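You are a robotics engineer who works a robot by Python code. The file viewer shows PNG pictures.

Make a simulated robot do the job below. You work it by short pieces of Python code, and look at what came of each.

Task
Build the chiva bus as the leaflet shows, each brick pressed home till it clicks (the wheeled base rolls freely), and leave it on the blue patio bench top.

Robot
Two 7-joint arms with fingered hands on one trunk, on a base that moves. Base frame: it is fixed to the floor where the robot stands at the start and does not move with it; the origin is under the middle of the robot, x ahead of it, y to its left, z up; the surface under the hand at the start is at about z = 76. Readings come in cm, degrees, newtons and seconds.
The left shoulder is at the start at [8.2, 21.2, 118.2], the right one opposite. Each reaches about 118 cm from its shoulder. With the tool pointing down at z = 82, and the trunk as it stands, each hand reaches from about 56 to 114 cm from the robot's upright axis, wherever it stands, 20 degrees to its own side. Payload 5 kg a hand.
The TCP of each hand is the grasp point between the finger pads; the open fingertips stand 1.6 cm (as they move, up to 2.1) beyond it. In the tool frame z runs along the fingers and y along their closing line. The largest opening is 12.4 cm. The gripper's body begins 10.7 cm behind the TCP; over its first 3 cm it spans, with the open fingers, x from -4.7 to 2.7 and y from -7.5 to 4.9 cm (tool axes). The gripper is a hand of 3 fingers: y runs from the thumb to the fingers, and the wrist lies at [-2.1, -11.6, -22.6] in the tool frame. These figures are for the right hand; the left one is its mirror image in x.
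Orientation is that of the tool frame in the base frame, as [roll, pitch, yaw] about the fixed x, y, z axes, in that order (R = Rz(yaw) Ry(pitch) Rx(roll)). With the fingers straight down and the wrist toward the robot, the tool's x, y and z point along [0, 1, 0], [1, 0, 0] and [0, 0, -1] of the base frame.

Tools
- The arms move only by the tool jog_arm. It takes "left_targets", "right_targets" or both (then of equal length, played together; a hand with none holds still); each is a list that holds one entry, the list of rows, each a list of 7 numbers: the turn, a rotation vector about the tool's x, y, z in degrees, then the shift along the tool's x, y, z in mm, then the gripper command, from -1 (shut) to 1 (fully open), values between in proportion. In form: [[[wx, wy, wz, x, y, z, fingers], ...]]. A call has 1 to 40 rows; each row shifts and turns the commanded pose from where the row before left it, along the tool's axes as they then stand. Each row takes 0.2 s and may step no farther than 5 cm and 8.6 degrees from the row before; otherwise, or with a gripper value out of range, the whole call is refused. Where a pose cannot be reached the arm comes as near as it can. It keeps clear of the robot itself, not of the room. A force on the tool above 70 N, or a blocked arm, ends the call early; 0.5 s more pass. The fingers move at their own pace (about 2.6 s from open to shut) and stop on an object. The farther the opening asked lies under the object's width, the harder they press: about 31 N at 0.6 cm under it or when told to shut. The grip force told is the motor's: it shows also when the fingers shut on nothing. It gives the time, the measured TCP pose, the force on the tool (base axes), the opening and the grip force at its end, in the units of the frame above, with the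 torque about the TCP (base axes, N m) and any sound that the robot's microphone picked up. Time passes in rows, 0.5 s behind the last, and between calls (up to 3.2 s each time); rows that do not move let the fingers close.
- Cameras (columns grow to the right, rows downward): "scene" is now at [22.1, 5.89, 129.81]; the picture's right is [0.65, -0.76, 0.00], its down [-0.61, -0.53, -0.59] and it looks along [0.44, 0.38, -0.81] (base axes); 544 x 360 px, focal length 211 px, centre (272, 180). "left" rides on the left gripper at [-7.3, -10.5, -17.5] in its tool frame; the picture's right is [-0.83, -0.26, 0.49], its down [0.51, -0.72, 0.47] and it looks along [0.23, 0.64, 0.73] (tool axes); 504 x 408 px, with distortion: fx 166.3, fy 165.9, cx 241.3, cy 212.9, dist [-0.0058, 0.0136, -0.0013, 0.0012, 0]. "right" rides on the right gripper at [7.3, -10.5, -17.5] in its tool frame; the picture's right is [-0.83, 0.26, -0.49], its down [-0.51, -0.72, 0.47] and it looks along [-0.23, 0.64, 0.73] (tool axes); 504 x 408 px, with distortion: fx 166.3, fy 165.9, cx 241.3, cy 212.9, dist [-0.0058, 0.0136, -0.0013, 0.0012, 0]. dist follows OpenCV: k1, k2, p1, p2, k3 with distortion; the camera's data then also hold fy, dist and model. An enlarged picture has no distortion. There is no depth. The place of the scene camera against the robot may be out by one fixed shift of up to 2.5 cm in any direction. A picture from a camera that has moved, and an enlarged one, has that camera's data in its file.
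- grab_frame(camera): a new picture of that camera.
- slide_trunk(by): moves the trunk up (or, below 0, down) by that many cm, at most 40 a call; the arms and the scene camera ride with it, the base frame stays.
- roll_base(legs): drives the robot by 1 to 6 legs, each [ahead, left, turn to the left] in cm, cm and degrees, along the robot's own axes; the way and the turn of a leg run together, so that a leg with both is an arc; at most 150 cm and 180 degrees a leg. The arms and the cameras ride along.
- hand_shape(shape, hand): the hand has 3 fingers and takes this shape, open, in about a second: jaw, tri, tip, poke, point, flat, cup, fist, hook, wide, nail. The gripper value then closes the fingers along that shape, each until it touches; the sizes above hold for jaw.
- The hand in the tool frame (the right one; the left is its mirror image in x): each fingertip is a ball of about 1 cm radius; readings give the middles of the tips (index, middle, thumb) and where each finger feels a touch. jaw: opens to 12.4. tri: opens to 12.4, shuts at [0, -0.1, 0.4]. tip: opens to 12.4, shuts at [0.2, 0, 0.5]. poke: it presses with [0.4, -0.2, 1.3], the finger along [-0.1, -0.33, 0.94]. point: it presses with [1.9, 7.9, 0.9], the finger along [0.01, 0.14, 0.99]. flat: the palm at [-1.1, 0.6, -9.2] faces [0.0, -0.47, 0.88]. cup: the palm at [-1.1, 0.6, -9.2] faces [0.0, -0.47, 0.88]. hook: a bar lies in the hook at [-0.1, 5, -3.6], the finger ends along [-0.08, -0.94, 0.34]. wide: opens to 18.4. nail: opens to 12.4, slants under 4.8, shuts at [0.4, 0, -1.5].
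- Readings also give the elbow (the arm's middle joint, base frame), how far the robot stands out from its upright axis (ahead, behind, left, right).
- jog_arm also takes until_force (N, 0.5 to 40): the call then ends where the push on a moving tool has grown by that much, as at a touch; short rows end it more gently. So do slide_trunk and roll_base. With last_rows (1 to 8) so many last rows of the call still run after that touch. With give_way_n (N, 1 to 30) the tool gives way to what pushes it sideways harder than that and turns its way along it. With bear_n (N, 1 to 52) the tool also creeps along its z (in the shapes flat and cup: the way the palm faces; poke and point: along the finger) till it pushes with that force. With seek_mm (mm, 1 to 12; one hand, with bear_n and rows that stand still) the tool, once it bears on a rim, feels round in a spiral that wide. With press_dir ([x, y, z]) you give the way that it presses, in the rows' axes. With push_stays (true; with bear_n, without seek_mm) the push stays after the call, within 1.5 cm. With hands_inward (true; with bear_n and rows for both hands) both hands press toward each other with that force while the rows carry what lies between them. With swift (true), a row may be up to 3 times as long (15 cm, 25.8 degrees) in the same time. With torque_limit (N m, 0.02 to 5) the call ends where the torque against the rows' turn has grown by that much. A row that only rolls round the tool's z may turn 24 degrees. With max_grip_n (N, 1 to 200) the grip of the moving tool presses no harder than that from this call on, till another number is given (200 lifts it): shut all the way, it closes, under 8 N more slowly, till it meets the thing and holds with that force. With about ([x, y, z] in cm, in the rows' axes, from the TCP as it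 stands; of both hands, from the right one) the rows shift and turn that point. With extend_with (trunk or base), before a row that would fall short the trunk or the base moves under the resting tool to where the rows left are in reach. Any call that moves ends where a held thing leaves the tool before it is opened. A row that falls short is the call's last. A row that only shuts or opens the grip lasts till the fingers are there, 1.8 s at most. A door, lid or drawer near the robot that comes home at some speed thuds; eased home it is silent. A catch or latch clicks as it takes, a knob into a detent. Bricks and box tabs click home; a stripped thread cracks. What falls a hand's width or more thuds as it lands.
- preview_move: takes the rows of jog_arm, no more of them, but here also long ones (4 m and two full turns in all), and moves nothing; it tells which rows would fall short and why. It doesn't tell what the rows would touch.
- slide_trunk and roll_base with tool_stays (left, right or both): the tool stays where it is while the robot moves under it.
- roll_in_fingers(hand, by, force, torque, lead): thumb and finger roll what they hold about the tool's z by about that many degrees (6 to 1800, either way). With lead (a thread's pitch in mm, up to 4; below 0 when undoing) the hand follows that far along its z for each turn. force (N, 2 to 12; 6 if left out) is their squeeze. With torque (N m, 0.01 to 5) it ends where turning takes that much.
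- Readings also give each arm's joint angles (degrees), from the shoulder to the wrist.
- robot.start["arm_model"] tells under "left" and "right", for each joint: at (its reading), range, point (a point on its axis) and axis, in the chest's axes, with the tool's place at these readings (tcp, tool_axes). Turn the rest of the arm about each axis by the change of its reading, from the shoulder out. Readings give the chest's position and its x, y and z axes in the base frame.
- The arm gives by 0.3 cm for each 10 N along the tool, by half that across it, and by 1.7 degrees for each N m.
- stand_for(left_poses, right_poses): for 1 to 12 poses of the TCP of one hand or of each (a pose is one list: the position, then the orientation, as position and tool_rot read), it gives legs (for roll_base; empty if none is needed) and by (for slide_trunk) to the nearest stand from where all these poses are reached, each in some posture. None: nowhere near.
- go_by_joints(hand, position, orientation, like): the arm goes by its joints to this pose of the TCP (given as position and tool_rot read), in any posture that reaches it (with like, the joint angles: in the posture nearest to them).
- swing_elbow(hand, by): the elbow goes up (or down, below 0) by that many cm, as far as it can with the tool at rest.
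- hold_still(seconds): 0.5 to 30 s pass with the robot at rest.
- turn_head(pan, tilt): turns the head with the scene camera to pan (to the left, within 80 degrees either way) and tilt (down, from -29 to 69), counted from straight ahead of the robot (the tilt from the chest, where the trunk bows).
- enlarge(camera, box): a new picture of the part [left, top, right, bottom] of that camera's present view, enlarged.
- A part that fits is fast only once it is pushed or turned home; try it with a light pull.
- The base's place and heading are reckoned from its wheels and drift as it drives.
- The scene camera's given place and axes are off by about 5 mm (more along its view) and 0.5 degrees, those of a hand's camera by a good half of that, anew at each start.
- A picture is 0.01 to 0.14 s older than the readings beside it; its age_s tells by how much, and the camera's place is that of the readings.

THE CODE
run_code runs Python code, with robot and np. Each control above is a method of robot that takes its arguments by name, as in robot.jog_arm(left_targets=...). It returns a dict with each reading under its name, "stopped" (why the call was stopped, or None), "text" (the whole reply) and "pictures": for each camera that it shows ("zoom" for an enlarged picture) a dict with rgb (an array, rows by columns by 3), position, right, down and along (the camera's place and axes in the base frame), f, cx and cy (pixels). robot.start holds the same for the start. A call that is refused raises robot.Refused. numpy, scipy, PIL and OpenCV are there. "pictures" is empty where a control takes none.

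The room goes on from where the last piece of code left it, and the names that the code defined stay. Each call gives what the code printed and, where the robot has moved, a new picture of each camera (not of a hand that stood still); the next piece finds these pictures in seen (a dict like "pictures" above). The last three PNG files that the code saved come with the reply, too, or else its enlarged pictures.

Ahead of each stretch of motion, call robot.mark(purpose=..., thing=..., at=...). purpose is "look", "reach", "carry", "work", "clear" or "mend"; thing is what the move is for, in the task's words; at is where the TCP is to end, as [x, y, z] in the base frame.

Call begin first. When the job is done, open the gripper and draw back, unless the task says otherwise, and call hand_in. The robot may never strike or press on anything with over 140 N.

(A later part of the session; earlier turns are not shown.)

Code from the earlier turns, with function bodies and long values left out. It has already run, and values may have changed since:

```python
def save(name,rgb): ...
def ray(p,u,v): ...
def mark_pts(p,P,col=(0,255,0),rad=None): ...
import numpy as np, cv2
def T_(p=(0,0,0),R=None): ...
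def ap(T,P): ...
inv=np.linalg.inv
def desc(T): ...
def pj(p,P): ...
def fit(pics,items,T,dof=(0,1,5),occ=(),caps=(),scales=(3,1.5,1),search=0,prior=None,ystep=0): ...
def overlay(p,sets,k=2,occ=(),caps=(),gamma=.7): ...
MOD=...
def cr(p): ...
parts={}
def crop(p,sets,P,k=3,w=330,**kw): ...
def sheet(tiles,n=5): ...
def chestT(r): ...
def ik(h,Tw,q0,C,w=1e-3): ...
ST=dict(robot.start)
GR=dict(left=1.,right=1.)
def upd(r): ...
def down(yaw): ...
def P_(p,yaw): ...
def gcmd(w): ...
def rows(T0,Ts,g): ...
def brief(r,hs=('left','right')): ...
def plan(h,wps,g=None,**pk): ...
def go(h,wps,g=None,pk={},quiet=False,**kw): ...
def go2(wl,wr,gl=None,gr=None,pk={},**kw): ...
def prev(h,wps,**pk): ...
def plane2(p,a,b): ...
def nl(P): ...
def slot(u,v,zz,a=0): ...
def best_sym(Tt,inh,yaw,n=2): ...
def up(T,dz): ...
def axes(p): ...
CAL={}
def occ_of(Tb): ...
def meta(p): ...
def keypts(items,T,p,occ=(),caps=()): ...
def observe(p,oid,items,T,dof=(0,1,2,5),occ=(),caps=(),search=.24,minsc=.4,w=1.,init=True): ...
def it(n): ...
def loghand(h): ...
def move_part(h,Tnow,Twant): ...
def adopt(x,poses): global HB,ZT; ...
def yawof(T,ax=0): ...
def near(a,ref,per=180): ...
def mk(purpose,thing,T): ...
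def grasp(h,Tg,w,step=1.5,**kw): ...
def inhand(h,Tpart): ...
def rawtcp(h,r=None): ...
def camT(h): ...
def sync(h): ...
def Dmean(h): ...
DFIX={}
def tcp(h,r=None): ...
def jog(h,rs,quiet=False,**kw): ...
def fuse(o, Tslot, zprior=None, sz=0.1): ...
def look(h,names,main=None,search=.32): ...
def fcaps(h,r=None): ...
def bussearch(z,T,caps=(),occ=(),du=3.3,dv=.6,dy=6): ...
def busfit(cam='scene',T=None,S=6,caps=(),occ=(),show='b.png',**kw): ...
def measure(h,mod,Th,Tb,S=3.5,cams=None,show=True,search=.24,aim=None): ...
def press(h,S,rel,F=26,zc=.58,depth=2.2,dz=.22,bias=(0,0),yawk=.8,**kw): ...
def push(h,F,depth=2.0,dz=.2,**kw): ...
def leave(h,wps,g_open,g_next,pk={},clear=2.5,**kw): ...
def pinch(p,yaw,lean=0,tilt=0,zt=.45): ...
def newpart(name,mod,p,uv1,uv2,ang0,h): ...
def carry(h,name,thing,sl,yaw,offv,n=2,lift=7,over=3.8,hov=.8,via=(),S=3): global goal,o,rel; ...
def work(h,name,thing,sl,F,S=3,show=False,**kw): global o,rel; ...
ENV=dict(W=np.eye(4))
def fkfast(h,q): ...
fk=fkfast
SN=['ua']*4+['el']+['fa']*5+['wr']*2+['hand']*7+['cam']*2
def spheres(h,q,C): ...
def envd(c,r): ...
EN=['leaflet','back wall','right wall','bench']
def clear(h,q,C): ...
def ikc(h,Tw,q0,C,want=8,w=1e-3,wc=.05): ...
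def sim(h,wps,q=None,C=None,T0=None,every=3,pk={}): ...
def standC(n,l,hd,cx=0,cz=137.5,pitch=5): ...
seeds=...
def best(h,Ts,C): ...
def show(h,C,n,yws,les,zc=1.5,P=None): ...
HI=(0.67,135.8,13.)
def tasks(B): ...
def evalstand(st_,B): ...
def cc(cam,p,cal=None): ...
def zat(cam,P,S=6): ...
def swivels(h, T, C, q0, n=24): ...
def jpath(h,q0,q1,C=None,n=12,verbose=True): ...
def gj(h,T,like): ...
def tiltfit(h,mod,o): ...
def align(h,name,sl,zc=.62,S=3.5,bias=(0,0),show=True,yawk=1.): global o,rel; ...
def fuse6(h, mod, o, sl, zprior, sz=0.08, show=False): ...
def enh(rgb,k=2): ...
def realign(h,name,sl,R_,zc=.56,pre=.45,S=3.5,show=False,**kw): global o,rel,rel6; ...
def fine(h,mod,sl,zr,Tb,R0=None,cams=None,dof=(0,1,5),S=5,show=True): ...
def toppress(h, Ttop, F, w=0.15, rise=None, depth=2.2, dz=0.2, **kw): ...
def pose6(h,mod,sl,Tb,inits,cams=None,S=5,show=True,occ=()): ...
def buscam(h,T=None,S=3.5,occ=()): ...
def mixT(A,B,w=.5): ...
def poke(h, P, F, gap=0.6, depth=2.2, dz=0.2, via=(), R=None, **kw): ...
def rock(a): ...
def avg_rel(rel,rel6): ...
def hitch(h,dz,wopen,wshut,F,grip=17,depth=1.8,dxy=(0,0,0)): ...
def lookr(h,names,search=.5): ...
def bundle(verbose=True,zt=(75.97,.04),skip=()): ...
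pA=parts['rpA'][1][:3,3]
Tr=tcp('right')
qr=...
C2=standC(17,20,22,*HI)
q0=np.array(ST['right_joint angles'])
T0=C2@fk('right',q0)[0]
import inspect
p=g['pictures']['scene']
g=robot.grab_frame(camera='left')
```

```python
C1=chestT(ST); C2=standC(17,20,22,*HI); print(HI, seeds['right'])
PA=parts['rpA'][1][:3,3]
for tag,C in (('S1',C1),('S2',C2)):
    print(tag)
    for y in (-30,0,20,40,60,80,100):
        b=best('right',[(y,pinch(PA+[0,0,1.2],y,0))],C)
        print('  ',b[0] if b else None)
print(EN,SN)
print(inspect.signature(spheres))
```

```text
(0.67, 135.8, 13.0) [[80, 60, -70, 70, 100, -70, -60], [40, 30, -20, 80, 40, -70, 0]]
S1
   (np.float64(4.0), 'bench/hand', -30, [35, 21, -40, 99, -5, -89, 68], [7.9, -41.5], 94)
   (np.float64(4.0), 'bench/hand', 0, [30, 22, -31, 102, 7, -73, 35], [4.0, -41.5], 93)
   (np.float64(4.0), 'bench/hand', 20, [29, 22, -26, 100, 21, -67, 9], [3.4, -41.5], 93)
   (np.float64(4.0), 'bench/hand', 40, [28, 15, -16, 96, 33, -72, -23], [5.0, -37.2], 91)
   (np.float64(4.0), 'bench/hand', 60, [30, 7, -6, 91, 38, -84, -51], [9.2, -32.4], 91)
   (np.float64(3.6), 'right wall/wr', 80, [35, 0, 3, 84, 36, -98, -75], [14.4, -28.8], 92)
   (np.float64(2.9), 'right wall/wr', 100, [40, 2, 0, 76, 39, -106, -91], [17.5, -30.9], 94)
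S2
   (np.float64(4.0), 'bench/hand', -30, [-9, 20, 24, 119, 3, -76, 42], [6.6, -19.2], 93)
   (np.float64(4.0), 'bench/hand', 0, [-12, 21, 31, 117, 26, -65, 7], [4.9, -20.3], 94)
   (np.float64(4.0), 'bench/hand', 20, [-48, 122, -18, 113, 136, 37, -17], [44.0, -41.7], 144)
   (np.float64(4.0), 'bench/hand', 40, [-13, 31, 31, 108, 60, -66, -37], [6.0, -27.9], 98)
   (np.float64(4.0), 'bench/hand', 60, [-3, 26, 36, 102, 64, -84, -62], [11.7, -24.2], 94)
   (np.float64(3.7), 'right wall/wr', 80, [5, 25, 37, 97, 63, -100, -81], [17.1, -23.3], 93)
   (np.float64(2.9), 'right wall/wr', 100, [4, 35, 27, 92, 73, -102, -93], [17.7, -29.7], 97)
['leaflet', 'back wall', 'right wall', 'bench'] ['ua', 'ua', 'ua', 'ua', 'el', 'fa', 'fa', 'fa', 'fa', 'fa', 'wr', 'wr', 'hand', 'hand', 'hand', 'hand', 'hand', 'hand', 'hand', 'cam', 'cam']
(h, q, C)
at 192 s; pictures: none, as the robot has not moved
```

```python
q0=np.array(ST['right_joint angles'])
for y in (0,15):
    Th=pinch(PA+[0,0,10],y,0)
    for q in swivels('right',Th,C1,[30,22,-31,102,7,-73,35])[::2]:
        pts=ap(C1,fk('right',q)[1])
        print(y,np.round(q).astype(int),'%.1f %s'%clear('right',q,C1),nl(pts[3]),round(pts[3][2]),' path %.1f %s'%jpath('right',q0,q,C1,verbose=False))
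z=zat('scene',PA+[0,0,.5],6); save('a.png',overlay(z,[(it('rpA'),parts['rpA'][1]),(it('brown'),parts['brown'][1])]))
```

```text
0 [ 113   31 -139  109   33  -49  112] -7.6 right wall/el [ 26.1 -57.1] 140  path -7.6 right wall/el
0 [ 113   31 -139  109   33  -49  112] -7.6 right wall/el [ 26.1 -57.1] 140  path -7.6 right wall/el
0 [ 113   31 -139  109   33  -49  112] -7.6 right wall/el [ 26.1 -57.1] 140  path -7.6 right wall/el
0 [ 113   31 -139  109   33  -49  112] -7.6 right wall/el [ 26.1 -57.1] 140  path -7.6 right wall/el
0 [ 113   31 -139  109   33  -49  112] -7.6 right wall/el [ 26.1 -57.1] 140  path -7.6 right wall/el
0 [ 113   31 -139  109   33  -49  112] -7.6 right wall/el [ 26.1 -57.1] 140  path -7.6 right wall/el
0 [ 113   32 -138  109   33  -50  111] -7.9 right wall/el [ 25.8 -57.4] 139  path -7.9 right wall/el
0 [ 109   35 -133  109   33  -52  106] -9.3 right wall/el [ 24.3 -58.8] 137  path -9.3 right wall/el
0 [  95   42 -113  109   32  -60   92] -12.2 right wall/el [ 19.2 -61.7] 128  path -12.2 right wall/el
0 [ 78  45 -91 109  29 -67  78] -12.2 right wall/el [ 14.7 -61.7] 119  path -12.2 right wall/el
0 [ 61  42 -69 109  25 -73  66] -9.4 right wall/el [ 10.9 -58.9] 111  path -9.4 right wall/el
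0 [ 45  35 -48 109  19 -79  51] -3.4 right wall/el [  7.9 -52.9] 102  path -3.4 right wall/el
0 [ 34  23 -30 109  10 -83  34] 6.4 right wall/el [  6.3 -43.1] 94  path 5.1 leaflet/hand
0 [ 27   6 -14 109   0 -85  15] 11.5 leaflet/hand [  7.1 -30.2] 90  path 4.5 leaflet/hand
0 [ 25 -10  -1 109  -9 -83  -2] 11.5 leaflet/hand [  9.9 -18. ] 90  path 4.8 leaflet/hand
0 [ 25 -14   2 109 -12 -83  -7] 11.5 leaflet/hand [ 11.  -14.8] 90  path 5.2 leaflet/hand
0 [ 25 -15   3 109 -12 -82  -8] 11.5 leaflet/hand [ 11.2 -14.2] 91  path 5.3 leaflet/hand
0 [ 25 -15   3 109 -12 -82  -8] 11.5 leaflet/hand [ 11.3 -14.2] 91  path 5.3 leaflet/hand
0 [ 25 -15   3 109 -12 -82  -8] 11.5 leaflet/hand [ 11.3 -14.2] 91  path 5.3 leaflet/hand
0 [ 25 -15   3 109 -12 -82  -8] 11.5 leaflet/hand [ 11.3 -14.2] 91  path 5.3 leaflet/hand
0 [ 25 -15   3 109 -12 -82  -8] 11.5 leaflet/hand [ 11.3 -14.2] 91  path 5.3 leaflet/hand
0 [ 25 -15   3 109 -12 -82  -8] 11.5 leaflet/hand [ 11.3 -14.2] 91  path 5.3 leaflet/hand
0 [ 25 -15   3 109 -12 -82  -8] 11.5 leaflet/hand [ 11.3 -14.2] 91  path 5.3 leaflet/hand
0 [ 25 -15   3 109 -12 -82  -8] 11.5 leaflet/hand [ 11.3 -14.2] 91  path 5.3 leaflet/hand
0 [ 25 -15   3 109 -12 -82  -8] 11.5 leaflet/hand [ 11.3 -14.2] 91  path 5.3 leaflet/hand
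15 [ 114   34 -139  108   29  -38  100] -9.1 right wall/el [ 24.3 -58.6] 140  path -9.1 right wall/el
15 [ 114   34 -139  108   29  -38  100] -9.1 right wall/el [ 24.3 -58.6] 140  path -9.1 right wall/el
15 [ 114   34 -139  108   29  -38  100] -9.1 right wall/el [ 24.3 -58.6] 140  path -9.1 right wall/el
15 [ 114   34 -139  108   29  -38  100] -9.1 right wall/el [ 24.3 -58.6] 140  path -9.1 right wall/el
15 [ 114   34 -139  108   29  -38  100] -9.1 right wall/el [ 24.3 -58.6] 140  path -9.1 right wall/el
15 [ 114   34 -139  108   29  -38  100] -9.1 right wall/el [ 24.2 -58.6] 140  path -9.1 right wall/el
15 [ 113   35 -138  108   30  -38   99] -9.4 right wall/el [ 23.9 -58.9] 139  path -9.4 right wall/el
15 [ 110   37 -134  108   31  -40   93] -10.6 right wall/el [ 22.5 -60.1] 137  path -10.6 right wall/el
15 [  97   44 -116  108   34  -47   78] -13.1 right wall/el [ 18.  -62.6] 130  path -13.1 right wall/el
15 [ 81  47 -94 108  34 -55  64] -13.4 right wall/el [ 13.7 -62.9] 121  path -13.4 right wall/el
15 [ 63  46 -72 108  32 -62  52] -11.1 right wall/el [ 10.  -60.6] 113  path -11.1 right wall/el
15 [ 47  39 -50 108  29 -69  38] -6.0 right wall/el [  7.2 -55.5] 104  path -6.0 right wall/el
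15 [ 35  27 -31 108  22 -76  22] 2.9 right wall/el [  5.7 -46.6] 96  path 2.9 right wall/el
15 [ 28  11 -15 108  14 -82   4] 11.0 leaflet/hand [  6.5 -34.3] 91  path 4.0 leaflet/hand
15 [ 26  -6   0 108   3 -85 -15] 11.0 leaflet/hand [  9.9 -20.8] 90  path 4.3 leaflet/hand
15 [ 26 -13   6 108  -1 -85 -23] 11.0 leaflet/hand [ 11.9 -15.8] 91  path 4.9 leaflet/hand
15 [ 27 -15   7 108  -2 -85 -24] 11.0 leaflet/hand [ 12.3 -14.8] 91  path 5.1 leaflet/hand
15 [ 27 -15   7 108  -2 -85 -24] 11.0 leaflet/hand [ 12.4 -14.7] 91  path 5.2 leaflet/hand
15 [ 27 -15   7 108  -2 -85 -24] 11.0 leaflet/hand [ 12.4 -14.7] 91  path 5.2 leaflet/hand
15 [ 27 -15   7 108  -2 -85 -24] 11.0 leaflet/hand [ 12.4 -14.7] 91  path 5.2 leaflet/hand
15 [ 27 -15   7 108  -2 -85 -24] 11.0 leaflet/hand [ 12.4 -14.7] 91  path 5.2 leaflet/hand
15 [ 27 -15   7 108  -2 -85 -24] 11.0 leaflet/hand [ 12.4 -14.7] 91  path 5.2 leaflet/hand
15 [ 27 -15   7 108  -2 -85 -24] 11.0 leaflet/hand [ 12.4 -14.7] 91  path 5.2 leaflet/hand
15 [ 27 -15   7 108  -2 -85 -24] 11.0 leaflet/hand [ 12.4 -14.7] 91  path 5.2 leaflet/hand
15 [ 27 -15   7 108  -2 -85 -24] 11.0 leaflet/hand [ 12.4 -14.7] 91  path 5.2 leaflet/hand
at 192 s; pictures: a.png
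```

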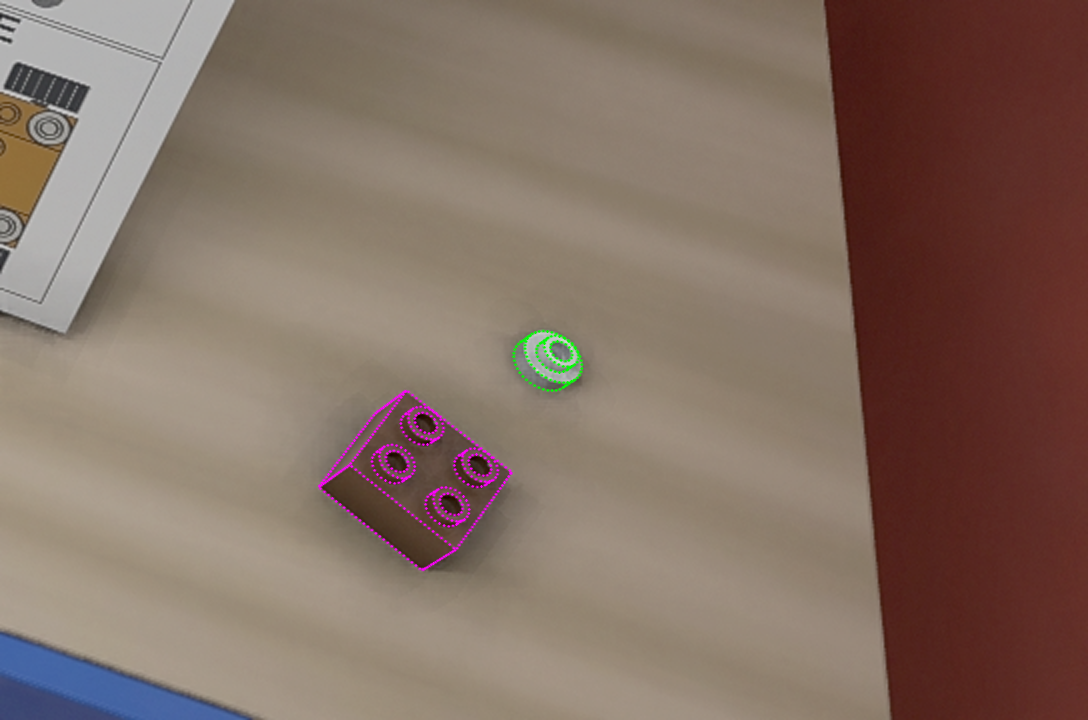

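```python
Th=pinch(PA+[0,0,9],35,0)
cands=swivels('right',Th,C1,[28,12,-16,100,30,-76,-18])
cs=[(jpath('right',q0,q,C1,verbose=False)[0],np.abs(q-q0).max(),q) for q in cands]
for c in cs: 
    if c[0]>2: print(round(c[0],1),round(c[1]),np.round(c[2]),'%.1f %s'%clear('right',c[2],C1))
q1=[c for c in cs if clear('right',c[2],C1)[0]>7][0][2]
print(np.round(q1)); jpath('right',q0,q1,C1)
print(sim('right',[pinch(PA+[0,0,0.5],35,0)],q=q1,C=C1,T0=Th))
```

```text
3.2 54 [ 33.  22. -22. 104.  34. -76.  -7.] 6.1 right wall/fa
3.1 62 [ 30.  14. -14. 104.  29. -81. -15.] 8.5 right wall/fa
3.1 70 [ 28.   6.  -6. 104.  24. -85. -24.] 9.3 right wall/wr
3.5 79 [ 28.  -3.   2. 104.  18. -88. -32.] 9.4 right wall/wr
4.2 86 [ 29. -10.   7. 104.  13. -90. -39.] 9.5 right wall/wr
4.6 89 [ 29. -13.  10. 104.  10. -91. -43.] 9.6 right wall/wr
4.9 91 [ 29. -14.  12. 104.   9. -91. -44.] 9.6 right wall/wr
5.1 91 [ 30. -15.  12. 104.   9. -91. -45.] 9.7 right wall/wr
5.1 92 [ 30. -15.  13. 104.   8. -91. -45.] 9.7 right wall/wr
5.2 92 [ 30. -16.  13. 104.   8. -91. -46.] 9.7 right wall/wr
5.2 92 [ 30. -16.  13. 104.   8. -91. -46.] 9.7 right wall/wr
5.2 92 [ 30. -16.  13. 104.   8. -91. -46.] 9.7 right wall/wr
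5.2 92 [ 30. -16.  13. 104.   8. -91. -46.] 9.7 right wall/wr
5.2 92 [ 30. -16.  13. 104.   8. -91. -46.] 9.7 right wall/wr
5.2 92 [ 30. -16.  13. 104.   8. -91. -46.] 9.7 right wall/wr
5.2 92 [ 30. -16.  13. 104.   8. -91. -46.] 9.7 right wall/wr
5.2 92 [ 30. -16.  13. 104.   8. -91. -46.] 9.7 right wall/wr
5.2 92 [ 30. -16.  13. 104.   8. -91. -46.] 9.7 right wall/wr
5.2 92 [ 30. -16.  13. 104.   8. -91. -46.] 9.7 right wall/wr
5.2 92 [ 30. -16.  13. 104.   8. -91. -46.] 9.7 right wall/wr
5.2 92 [ 30. -16.  13. 104.   8. -91. -46.] 9.7 right wall/wr
5.2 92 [ 30. -16.  13. 104.   8. -91. -46.] 9.7 right wall/wr
5.2 92 [ 30. -16.  13. 104.   8. -91. -46.] 9.7 right wall/wr
5.2 92 [ 30. -16.  13. 104.   8. -91. -46.] 9.7 right wall/wr
5.2 92 [ 30. -16.  13. 104.   8. -91. -46.] 9.7 right wall/wr
5.2 92 [ 30. -16.  13. 104.   8. -91. -46.] 9.7 right wall/wr
[ 30.  14. -14. 104.  29. -81. -15.]
    [ 69.1   3.5 114.1] 8.3 right wall/el
    [ 69.4   2.7 111.7] 8.5 right wall/el
    [ 69.5   1.8 109.2] 8.7 leaflet/hand
    [ 69.6   0.8 106.7] 6.4 leaflet/hand
    [ 69.7  -0.4 104.2] 4.3 leaflet/hand
    [ 69.6  -1.7 101.6] 3.1 leaflet/hand
    [69.5 -3.1 99. ] 3.5 leaflet/hand
    [69.3 -4.6 96.3] 4.5 leaflet/hand
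    [68.9 -6.3 93.6] 5.7 leaflet/hand
    [68.5 -8.1 90.9] 7.1 leaflet/hand
    [ 67.9 -10.   88.2] 8.6 leaflet/hand
    [ 67.1 -12.1  85.4] 8.5 right wall/fa
0 [ 67.1 -12.1  83.7] e=0.00 [ 29.  14. -14. 103.  29. -79. -16.] elbow [ 19. -32.  91.] clear 8.6 right wall/fa
3 [ 67.1 -12.1  76.9] e=0.00 [ 27.  13. -14.  97.  29. -71. -19.] elbow [ 17. -32.  90.] clear 3.3 bench/hand
worst (np.float64(3.3213817526749465), 'bench/hand', 3)
[ 26.67440415  13.39918366 -14.36053895  96.74707456  28.55470138
 -71.04471241 -19.17532963]
at 192 s; pictures: none, as the robot has not moved
```

```python
for Pm,y in (((63,-2,108),8),((61,-2,104),10),((60,-3,100),12),((62,-4,104),12)):
    Tm=P_(Pm,y); print(Pm)
    qm=sim('right',[Tm],every=99)
    print('   then',jpath('right',qm,q1,C1,verbose=False))
```

```text
(63, -2, 108)
0 [ 68.4   2.9 113.4] e=0.00 [  67.   15.  -45.  111.   24. -110.   50.] elbow [ 42. -31. 109.] clear 5.2 right wall/el
4 [ 63.  -2. 108.] e=0.00 [  64.   29.  -51.  121.   33. -101.   53.] elbow [ 38. -42. 110.] clear -3.2 right wall/el
worst (np.float64(-3.153663147846892), 'right wall/el', 4)
   then (np.float64(-3.153663147846892), 'right wall/el')
(61, -2, 104)
0 [ 68.3   3.1 113.1] e=0.00 [  67.   15.  -45.  110.   24. -110.   50.] elbow [ 42. -31. 109.] clear 5.4 right wall/el
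5 [ 61.  -2. 104.] e=0.00 [ 59.  30. -51. 123.  30. -98.  52.] elbow [ 35. -43. 107.] clear -2.9 right wall/el
worst (np.float64(-2.9200624922612803), 'right wall/el', 5)
   then (np.float64(-2.9200624922612803), 'right wall/el')
(60, -3, 100)
0 [ 68.4   3.1 113. ] e=0.00 [  66.   15.  -45.  110.   24. -110.   50.] elbow [ 42. -31. 109.] clear 5.4 right wall/el
6 [ 60.  -3. 100.] e=0.00 [ 54.  32. -51. 123.  27. -93.  49.] elbow [ 32. -44. 105.] clear -3.3 right wall/el
worst (np.float64(-3.338761208391986), 'right wall/el', 6)
   then (np.float64(-3.338761208391986), 'right wall/el')
(62, -4, 104)
0 [ 68.5   2.9 113.1] e=0.00 [  66.   15.  -45.  110.   24. -110.   50.] elbow [ 42. -31. 109.] clear 5.3 right wall/el
5 [ 62.  -4. 104.] e=0.00 [ 57.  31. -48. 122.  31. -96.  47.] elbow [ 34. -44. 106.] clear -3.6 right wall/el
worst (np.float64(-3.61950697128011), 'right wall/el', 5)
   then (np.float64(-3.61950697128011), 'right wall/el')
at 192 s; pictures: none, as the robot has not moved
```

```python
for off,y in (((-4,-1,10),35),((-6,-2,12),35),((-6,-2,12),55),((-3,-4,12),45),((-4,-3,14),45)):
    Th=pinch(PA+off,y,0)
    for j in ([30,14,-14,104,29,-81,-15],[28,2,-2,104,22,-86,-28]):
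        q,e,pts=ik('right',Th,np.array(j,float),C1)
        print(off,y,np.round(q),round(e,2),'%.1f %s'%clear('right',q,C1),' path %.1f %s'%jpath('right',q0,q,C1,verbose=False))
```

```text
(-4, -1, 10) 35 [ 26.  16. -12. 111.  30. -83. -14.] 0.0 8.7 right wall/fa  path 3.7 leaflet/hand
(-4, -1, 10) 35 [ 24.   3.  -2. 111.  22. -89. -27.] 0.0 9.8 right wall/wr  path 3.7 leaflet/hand
(-6, -2, 12) 35 [ 25.  17. -11. 115.  31. -85. -13.] 0.0 8.3 right wall/fa  path 4.8 leaflet/hand
(-6, -2, 12) 35 [ 23.   3.  -1. 115.  23. -92. -26.] 0.0 9.6 right wall/wr  path 5.0 leaflet/hand
(-6, -2, 12) 55 [ 29.  21. -12. 110.  46. -87. -30.] 0.0 4.8 right wall/fa  path 4.8 leaflet/hand
(-6, -2, 12) 55 [ 27.   8.  -2. 110.  37. -96. -40.] 0.0 6.3 right wall/wr  path 5.0 leaflet/hand
(-3, -4, 12) 45 [ 29.  20. -11. 108.  41. -85. -24.] 0.0 4.2 right wall/fa  path 4.2 right wall/fa
(-3, -4, 12) 45 [ 28.   7.   0. 108.  32. -93. -35.] 0.0 4.9 right wall/wr  path 4.9 right wall/wr
(-4, -3, 14) 45 [ 30.  19. -11. 111.  40. -87. -21.] 0.0 5.0 right wall/fa  path 5.0 right wall/fa
(-4, -3, 14) 45 [ 28.   6.  -0. 111.  31. -96. -33.] 0.0 6.2 right wall/wr  path 5.8 leaflet/hand
at 192 s; pictures: none, as the robot has not moved
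```

```python
Th=pinch(PA+[-5,-2.5,13],40,0)
q1,e,pts=ik('right',Th,np.array([26,6,-2,112,28,-93,-30.]),C1); print(np.round(q1),jpath('right',q0,q1,C1,verbose=False))
mk('reach','white round plate',pinch(PA+[0,0,.3],40,0))
r=upd(robot.hand_shape(shape='nail',hand='right')); GR['right']=1; sync('right')
print(ST['right_fingertips'])
r=gj('right',Th,q1)
print(r['text'])
lookr('right',['rpA','brown'])
```

```text
[ 26.   6.  -1. 113.  28. -94. -29.] (np.float64(5.386997750345522), 'leaflet/hand')
[[-0.07, 7.1, 0.3], [-1.36, -0.25, -4.95], [0.01, -7.25, 0.24]]
t=196.2 stopped=None
 right p=[62.22, -14.55, 89.39] rot=[179.8, 0.1, 130.2] F=[-0.4, 0.1, 0.7] M=[0.01, -0.01, -0.01] w=11.64 gf=0.1 tips=[[-0.07, 7.1, 0.3], [-1.31, -0.41, -5.6], [0.01, -7.25, 0.24]] q=[27.6, 21.3, -13.3, 113.0, 37.6, -84.2, -14.8] elbow=[17.5, -38.19, 92.49]
  clear 5.8 right wall/fa
time: 196.2
left_position: [42.09, 71.75, 87.58]
left_tool_rot: [179.7, 24.9, 87.7]
left_force: [0.1, 1.0, -0.1]
left_torque: [-0.02, 0.0, 0.03]
left_gripper_width: 8.29
left_grip_force: 0.1
left_shape: tip
left_fingertips: [[0.05, 4.95, 0.5], [1.26, -0.45, -5.66], [0.01, -5.12, 0.35]]
left_joint angles: [-17.9, 56.4, 34.5, 82.4, 102.2, -63.5, -30.0]
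left_elbow: [-7.54, 62.33, 112.33]
right_position: [62.22, -14.55, 89.39]
right_tool_rot: [179.8, 0.1, 130.2]
right_force: [-0.4, 0.1, 0.7]
right_torque: [0.01, -0.01, -0.01]
right_gripper_width: 11.64
right_grip_force: 0.1
right_shape: nail
right_fingertips: [[-0.07, 7.1, 0.3], [-1.31, -0.41, -5.6], [0.01, -7.25, 0.24]]
right_joint angles: [27.6, 21.3, -13.3, 113.0, 37.6, -84.2, -14.8]
right_elbow: [17.5, -38.19, 92.49]
trunk travel left (down, up): [-53.5, 2.9]
robot x, y, heading: [-0.17, -0.39, -0.2]
stands out: [69.1, 26.0, 90.5, 46.0]
chest position: [0.81, -0.01, 135.76]
chest axes: [[0.9733, 0.0, -0.2297], [0.0, 1.0, -0.0001], [0.2297, 0.0001, 0.9733]]
head pan, tilt: [40.8, 54.0]
rpA p=[67.093 -12.078 75.971] rpy=[0.00 0.00 -49.80] 0.79 [-0.04  0.02  0.  ]
brown p=[60.710 -10.272 75.829] rpy=[0.00 0.00 172.87] 0.62 [-0.03  0.05 -0.14]
at 199 s; pictures: scene, right, a.png
```

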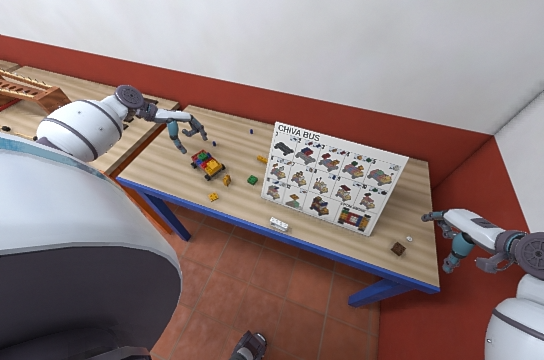

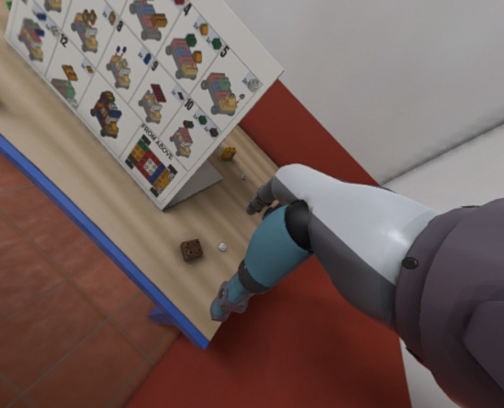

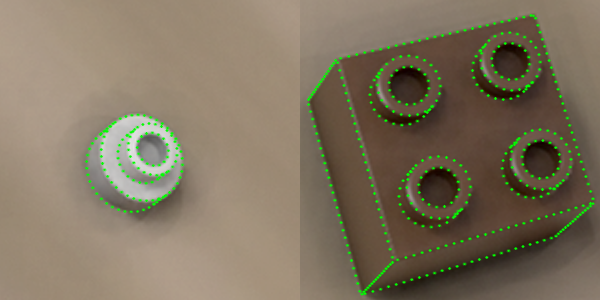

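```python
lookr('right',['rpB','winB'],search=.8)
PA=parts['rpA'][1][:3,3]
Tq=P_(PA+[0,0,2.6],40)
sim('right',[up(Tq,3),Tq],every=2)
r=go('right',[up(Tq,2.5),Tq],g=gcmd(2.6),pk=dict(step=1.6,blend=2))
z1=zat('right',PA+[0,0,1.8],4); z2=zat('scene',PA+[0,0,2],6)
tp=ap(tcp('right'),np.array(ST['right_fingertips'])[[0,2]])
save('b.png',mark_pts(z1,tp,rad=1)); save('c.png',mark_pts(z2,tp,rad=1))
print(desc(tcp('right')),tp)
```

```text
rpB p=[84.206 4.493 75.971] rpy=[0.00 0.00 150.17] 0.66 [-0.11  0.42  0.  ]
winB p=[82.256 12.344 75.512] rpy=[0.00 0.00 178.88] 0.68 [ 0.49  0.63 -0.46]
0 [ 63. -14.  88.] e=0.00 [ 28.  21. -14. 111.  37. -83. -16.] elbow [ 18. -37.  93.] clear 6.2 right wall/fa
2 [ 66.7 -12.3  82.1] e=0.00 [ 29.  18. -17. 101.  35. -76. -19.] elbow [ 19. -35.  92.] clear 7.0 right wall/fa
4 [ 67.1 -12.1  78.6] e=0.00 [ 29.  17. -17.  97.  34. -72. -21.] elbow [ 18. -34.  92.] clear 5.0 bench/hand
worst (np.float64(4.97140691188414), 'bench/hand', 4)
t=206.6 stopped=None
 right p=[67.06, -12.31, 78.6] rot=[-179.8, -0.1, 130.1] F=[0.3, 0.4, -0.3] M=[0.03, -0.02, -0.02] w=2.36 gf=0.1 tips=[[0.57, 1.63, -1.69], [-1.27, -0.52, -5.95], [0.47, -1.98, -1.81]] q=[28.9, 17.1, -17.0, 97.2, 34.5, -72.1, -21.0] elbow=[18.54, -34.14, 91.88]
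  # right joints allow a turn about the tool's z of: [160.0, -180.0]
p=[67.040 -12.104 78.740] rpy=[-179.92 -0.03 130.12] [[ 67.92149864 -10.61721164  80.42821793]
 [ 65.22535878 -13.01965825  80.55303848]]
at 207 s; pictures: scene, right, a.png, b.png, c.png
```

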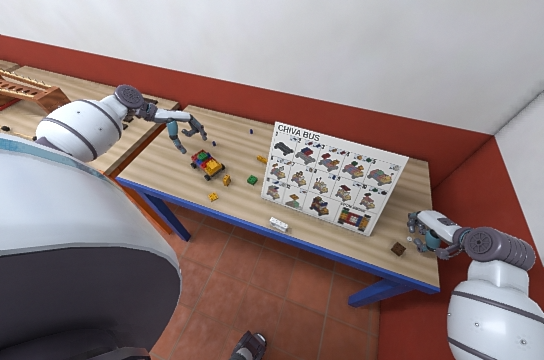

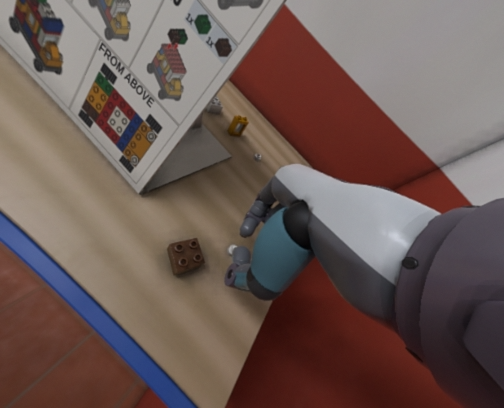

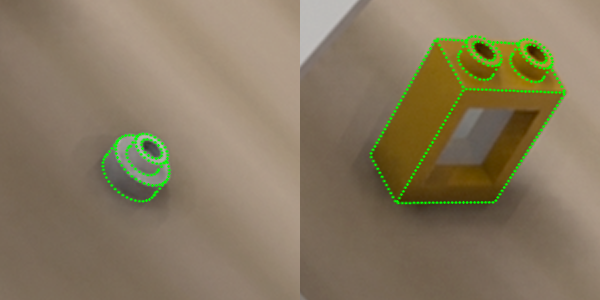

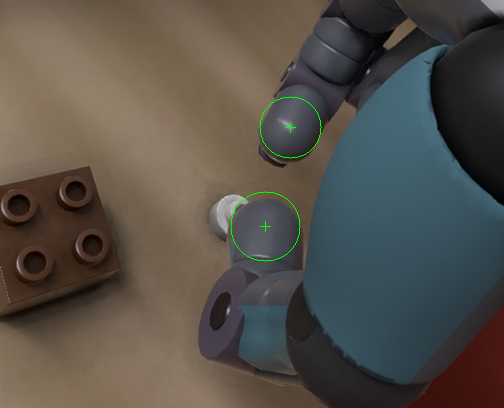

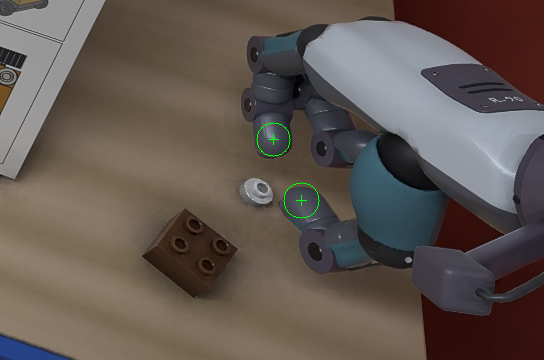

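```python
tp=ap(tcp('right'),np.array(ST['right_fingertips'])[[0,2]]); c=tp.mean(0)-[0,0,1]
z1=zat('right',c,8); z2=zat('scene',c,12)
def gam(rgb,g=.6,k=2): return cv2.resize((255*(rgb/255.)**g).astype(np.uint8),None,fx=k,fy=k,interpolation=cv2.INTER_CUBIC)
save('b.png',gam(z1['rgb'])); save('c.png',gam(z2['rgb']))
print(z1['f'],z2['f'],z1['position'],z2['position'])
print(pj(z1,tp)*2,pj(z2,tp)*2)
print(robot.grab_frame(camera='right')['text'][:200])
```

```text
1322.9 2537.2 [ 54.18658918 -13.57246147  96.45133899] [ 15.32146098   6.77156759 148.40503042]
[[615.54482636 173.68163159]
 [515.71259746 569.06891827]] [[536.89267868 220.99906933]
 [649.45398277 467.34442554]]
taken
at 207 s; pictures: b.png, c.png
```

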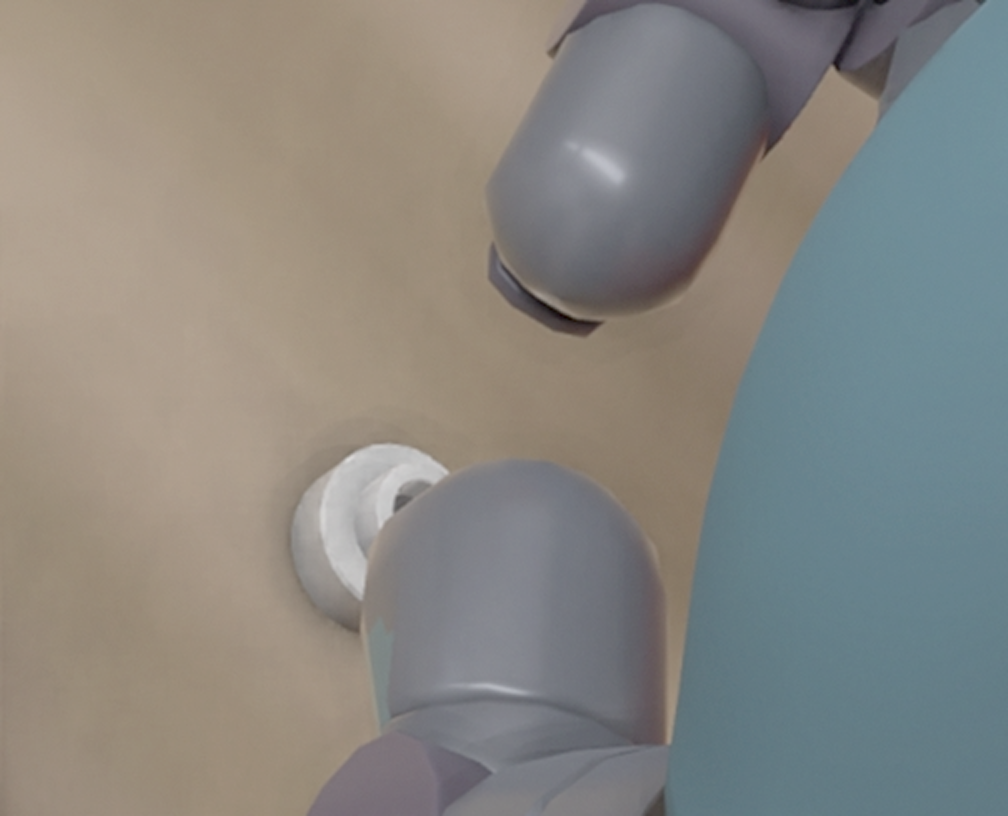

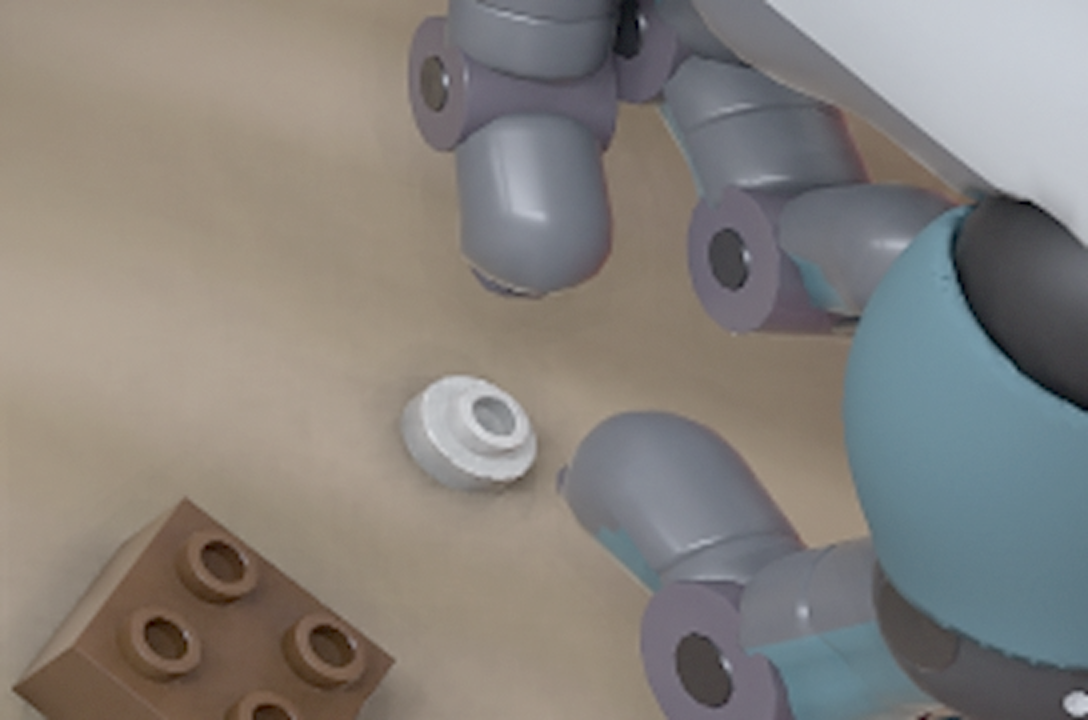

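```python
Tt=tcp('right'); Ti=inv(Tt)
def tray(p,u,v):
    return ap(Ti,p['position']), Ti[:3,:3]@ray(p,u/2,v/2)
def onx(p,u,v,x):
    o_,d=tray(p,u,v); return np.round(o_+d*(x-o_[0])/d[0],2)
for nm,(u,v),x in (('mid',(537,308),.57),('L',(490,280),1.0),('R',(585,335),.14)):
    print(nm,[onx(z1,u,v,x+dx).tolist() for dx in(-.1,0,.1)])
print('scene index',[onx(z2,485,292,x).tolist() for x in (.9,1.0,1.1)])
print('scene thumb',[onx(z2,558,484,x).tolist() for x in (.8,.9,1.0)])
print(tray(z1,537,308),tray(z2,500,295))
# ball centres as seen
print('ball idx',onx(z1,612,193,.57),onx(z2,536,222,.57),'thumb',onx(z1,515,610,.47),onx(z2,655,495,.47))
```

```text
mid [[0.47, 0.82, -0.68], [0.57, 0.65, -0.94], [0.67, 0.47, -1.19]]
L [[0.9, 0.89, -0.6], [1.0, 0.7, -0.87], [1.1, 0.51, -1.14]]
R [[0.04, 0.76, -0.78], [0.14, 0.59, -1.02], [0.24, 0.43, -1.25]]
scene index [[0.9, 1.05, -0.52], [1.0, 0.99, -0.66], [1.1, 0.93, -0.81]]
scene thumb [[0.8, -1.67, -0.32], [0.9, -1.73, -0.47], [1.0, -1.78, -0.61]]
(array([  7.16746539, -10.79948528, -17.69321824]), array([-0.30917615,  0.53635292,  0.78532519])) (array([ 47.79234069, -27.48323502, -69.60502579]), array([-0.53309146,  0.32257557,  0.78214992]))
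ball idx [ 0.57  1.41 -1.74] [ 0.57  1.63 -1.66] thumb [ 0.47 -2.37 -2.01] [ 0.47 -2.33 -1.7 ]
at 207 s; pictures: none, as the robot has not moved
```

```python
def npose(P,yaw,hh=1.42,c=(.5,-.2,-1.68)):
    return T_(np.array(P)+[0,0,hh],down(yaw))@T_(-np.array(c))
Tg=npose(PA,40); print(desc(Tg))
r=go('right',[Tg],pk=dict(step=.8),until_force=3)
print(desc(tcp('right')))
tp=ap(tcp('right'),np.array(ST['right_fingertips'])[[0,2]]); print(tp-PA)
z1=zat('right',PA+[0,0,1],7); z2=zat('scene',PA+[0,0,1],10)
save('b.png',gam(z1['rgb'])); save('c.png',gam(z2['rgb']))
```

```text
p=[67.606 -12.348 75.711] rpy=[180.00 0.00 130.00]
t=208.3 stopped=None
 right p=[67.6, -12.44, 75.47] rot=[-179.9, -0.1, 130.1] F=[-0.2, 0.4, 0.4] M=[0.01, 0.0, 0.0] w=2.61 gf=0.0 tips=[[0.47, 2.26, -1.53], [-1.33, -0.38, -5.69], [0.34, -2.35, -1.67]] q=[28.6, 16.8, -17.4, 93.5, 34.7, -68.6, -22.9] elbow=[18.37, -34.21, 91.47]
  # right_touch: [[1.02, 1.74, -0.5], -, -]
  # right joints allow a turn about the tool's z of: [170.0, -170.0]
p=[67.689 -12.375 75.690] rpy=[-180.00 -0.06 130.11]
[[ 1.98506171  1.53299777  1.24934906]
 [-1.45709694 -1.53628672  1.38947949]]
at 208 s; pictures: scene, right, b.png, c.png
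```

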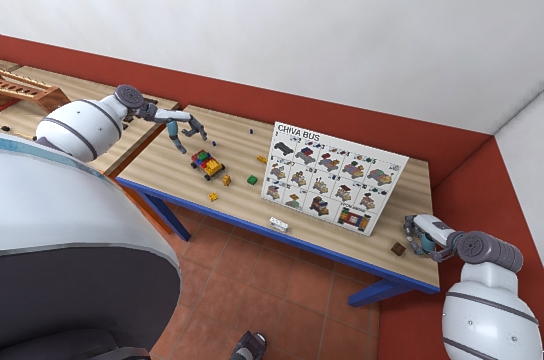

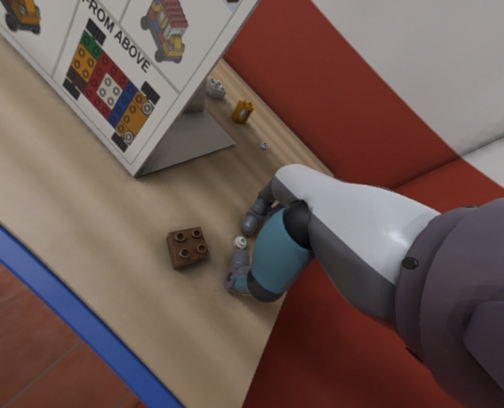

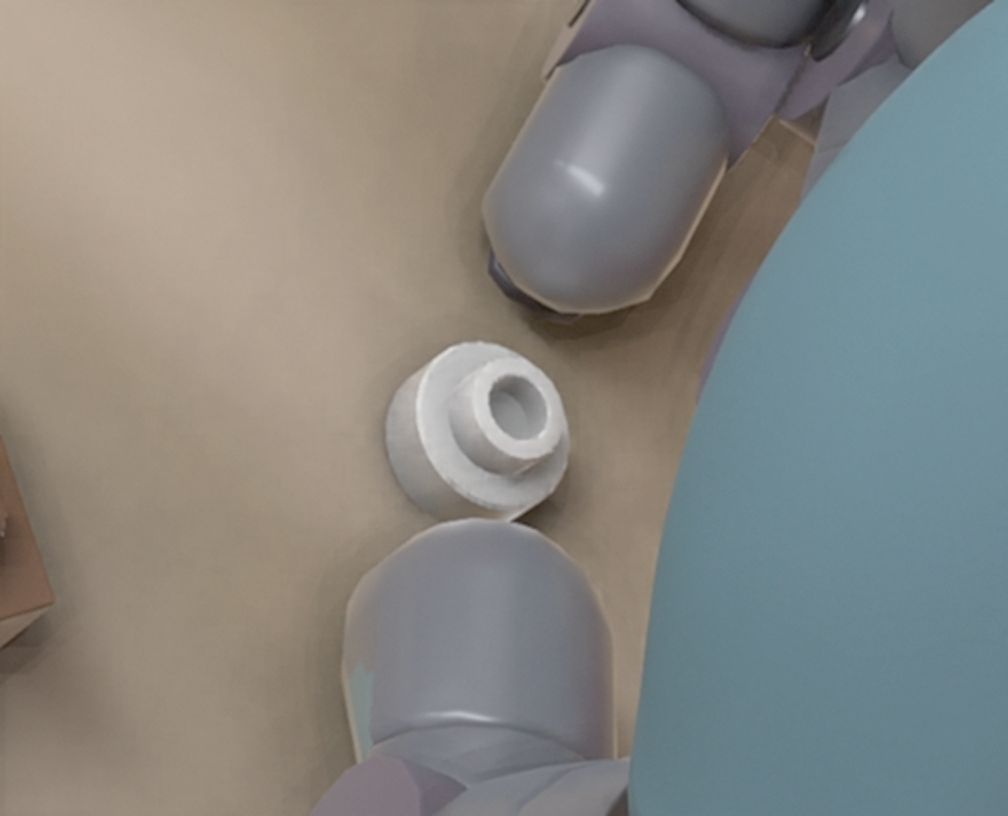

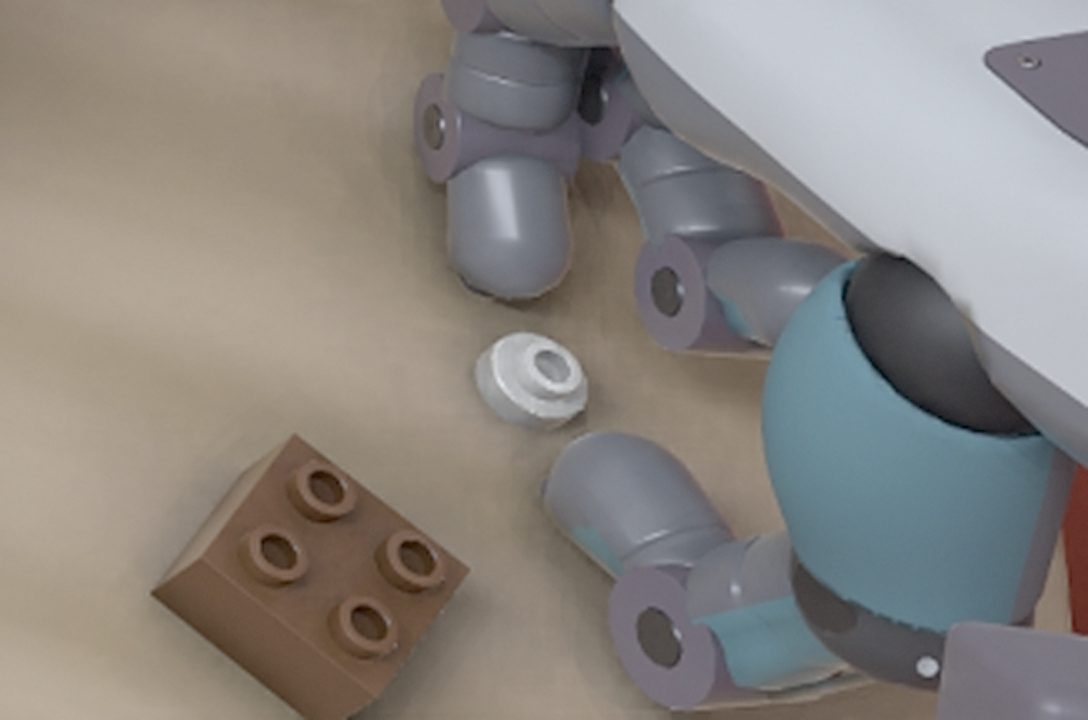

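```python
Tt=tcp('right'); Ti=inv(Tt); cp=fcaps('right')
for zt in (-.28,-.5):
    T0=parts['rpA'][1].copy(); T0[2,3]=Tt[2,3]-zt
    T1,s=fit([z1],it('rpA'),T0,dof=(0,1),search=.3); print(zt,np.round(ap(Ti,T1[:3,3]),2),round(s,3))
T1,s=fit([z1],it('rpA'),T1,dof=(0,1,2)); print(np.round(ap(Ti,T1[:3,3]),2),round(s,3))
zb=zat('right',parts['brown'][1][:3,3]+[0,0,1],5)
T1,s=fit([zb],it('brown'),parts['brown'][1],dof=(0,1,2,5),search=.3); print('brown',desc(T1),np.round(ap(Ti,T1[:3,3]),2),round(s,3))
print(desc(rawtcp('right')),desc(Tt)); print(DFIX)
```

```text
-0.28 [ 0.47 -0.16 -0.28] 0.736
-0.5 [ 0.56 -0.3  -0.5 ] 0.734
[ 0.52 -0.23 -0.39] 0.738
brown p=[60.776 -10.355 76.010] rpy=[0.00 0.00 173.15] [ 6.   -3.99 -0.31] 0.657
p=[67.600 -12.440 75.470] rpy=[-179.90 -0.10 130.10] p=[67.689 -12.375 75.690] rpy=[-180.00 -0.06 130.11]
{}
at 208 s; pictures: 778_zoom.png
```

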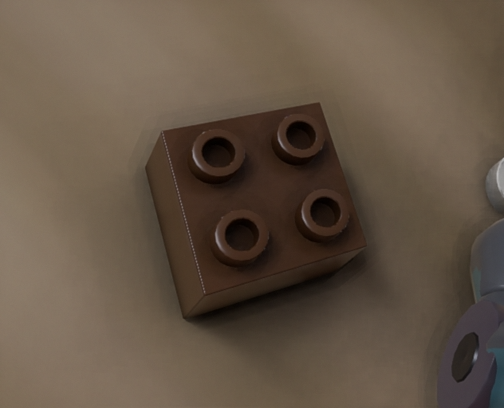

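```python
r=jog('right',[[0,0,0,0,-.7,-1.8,GR['right']],[0,0,0,0,0,0,-1],[0,0,0,0,0,0,-1]],max_grip_n=7)
Tt=tcp('right'); Ti=inv(Tt); print(desc(Tt))
z1=zat('right',PA+[0,0,1],7); z2=zat('scene',PA+[0,0,1],10)
save('b.png',gam(z1['rgb'])); save('c.png',gam(z2['rgb']))
```

```text
t=210.1 stopped=None
 right p=[67.65, -12.49, 75.78] rot=[-179.9, -0.1, 130.0] F=[1.4, 0.1, 3.5] M=[0.0, 0.0, -0.04] w=0.71 gf=5.1 tips=[[0.59, 1.27, -1.4], [-1.28, -0.36, -6.35], [0.19, -1.78, -1.66]] q=[28.6, 16.9, -17.4, 93.7, 34.7, -68.8, -22.8] elbow=[18.37, -34.21, 91.47]
  # right_touch: [[0.69, 0.49, -0.8], -, [0.58, -1.01, -0.79]]
  # right joints allow a turn about the tool's z of: [170.0, -180.0]
p=[67.604 -12.407 75.673] rpy=[-179.93 -0.10 130.18]
at 210 s; pictures: scene, right, b.png, c.png
```

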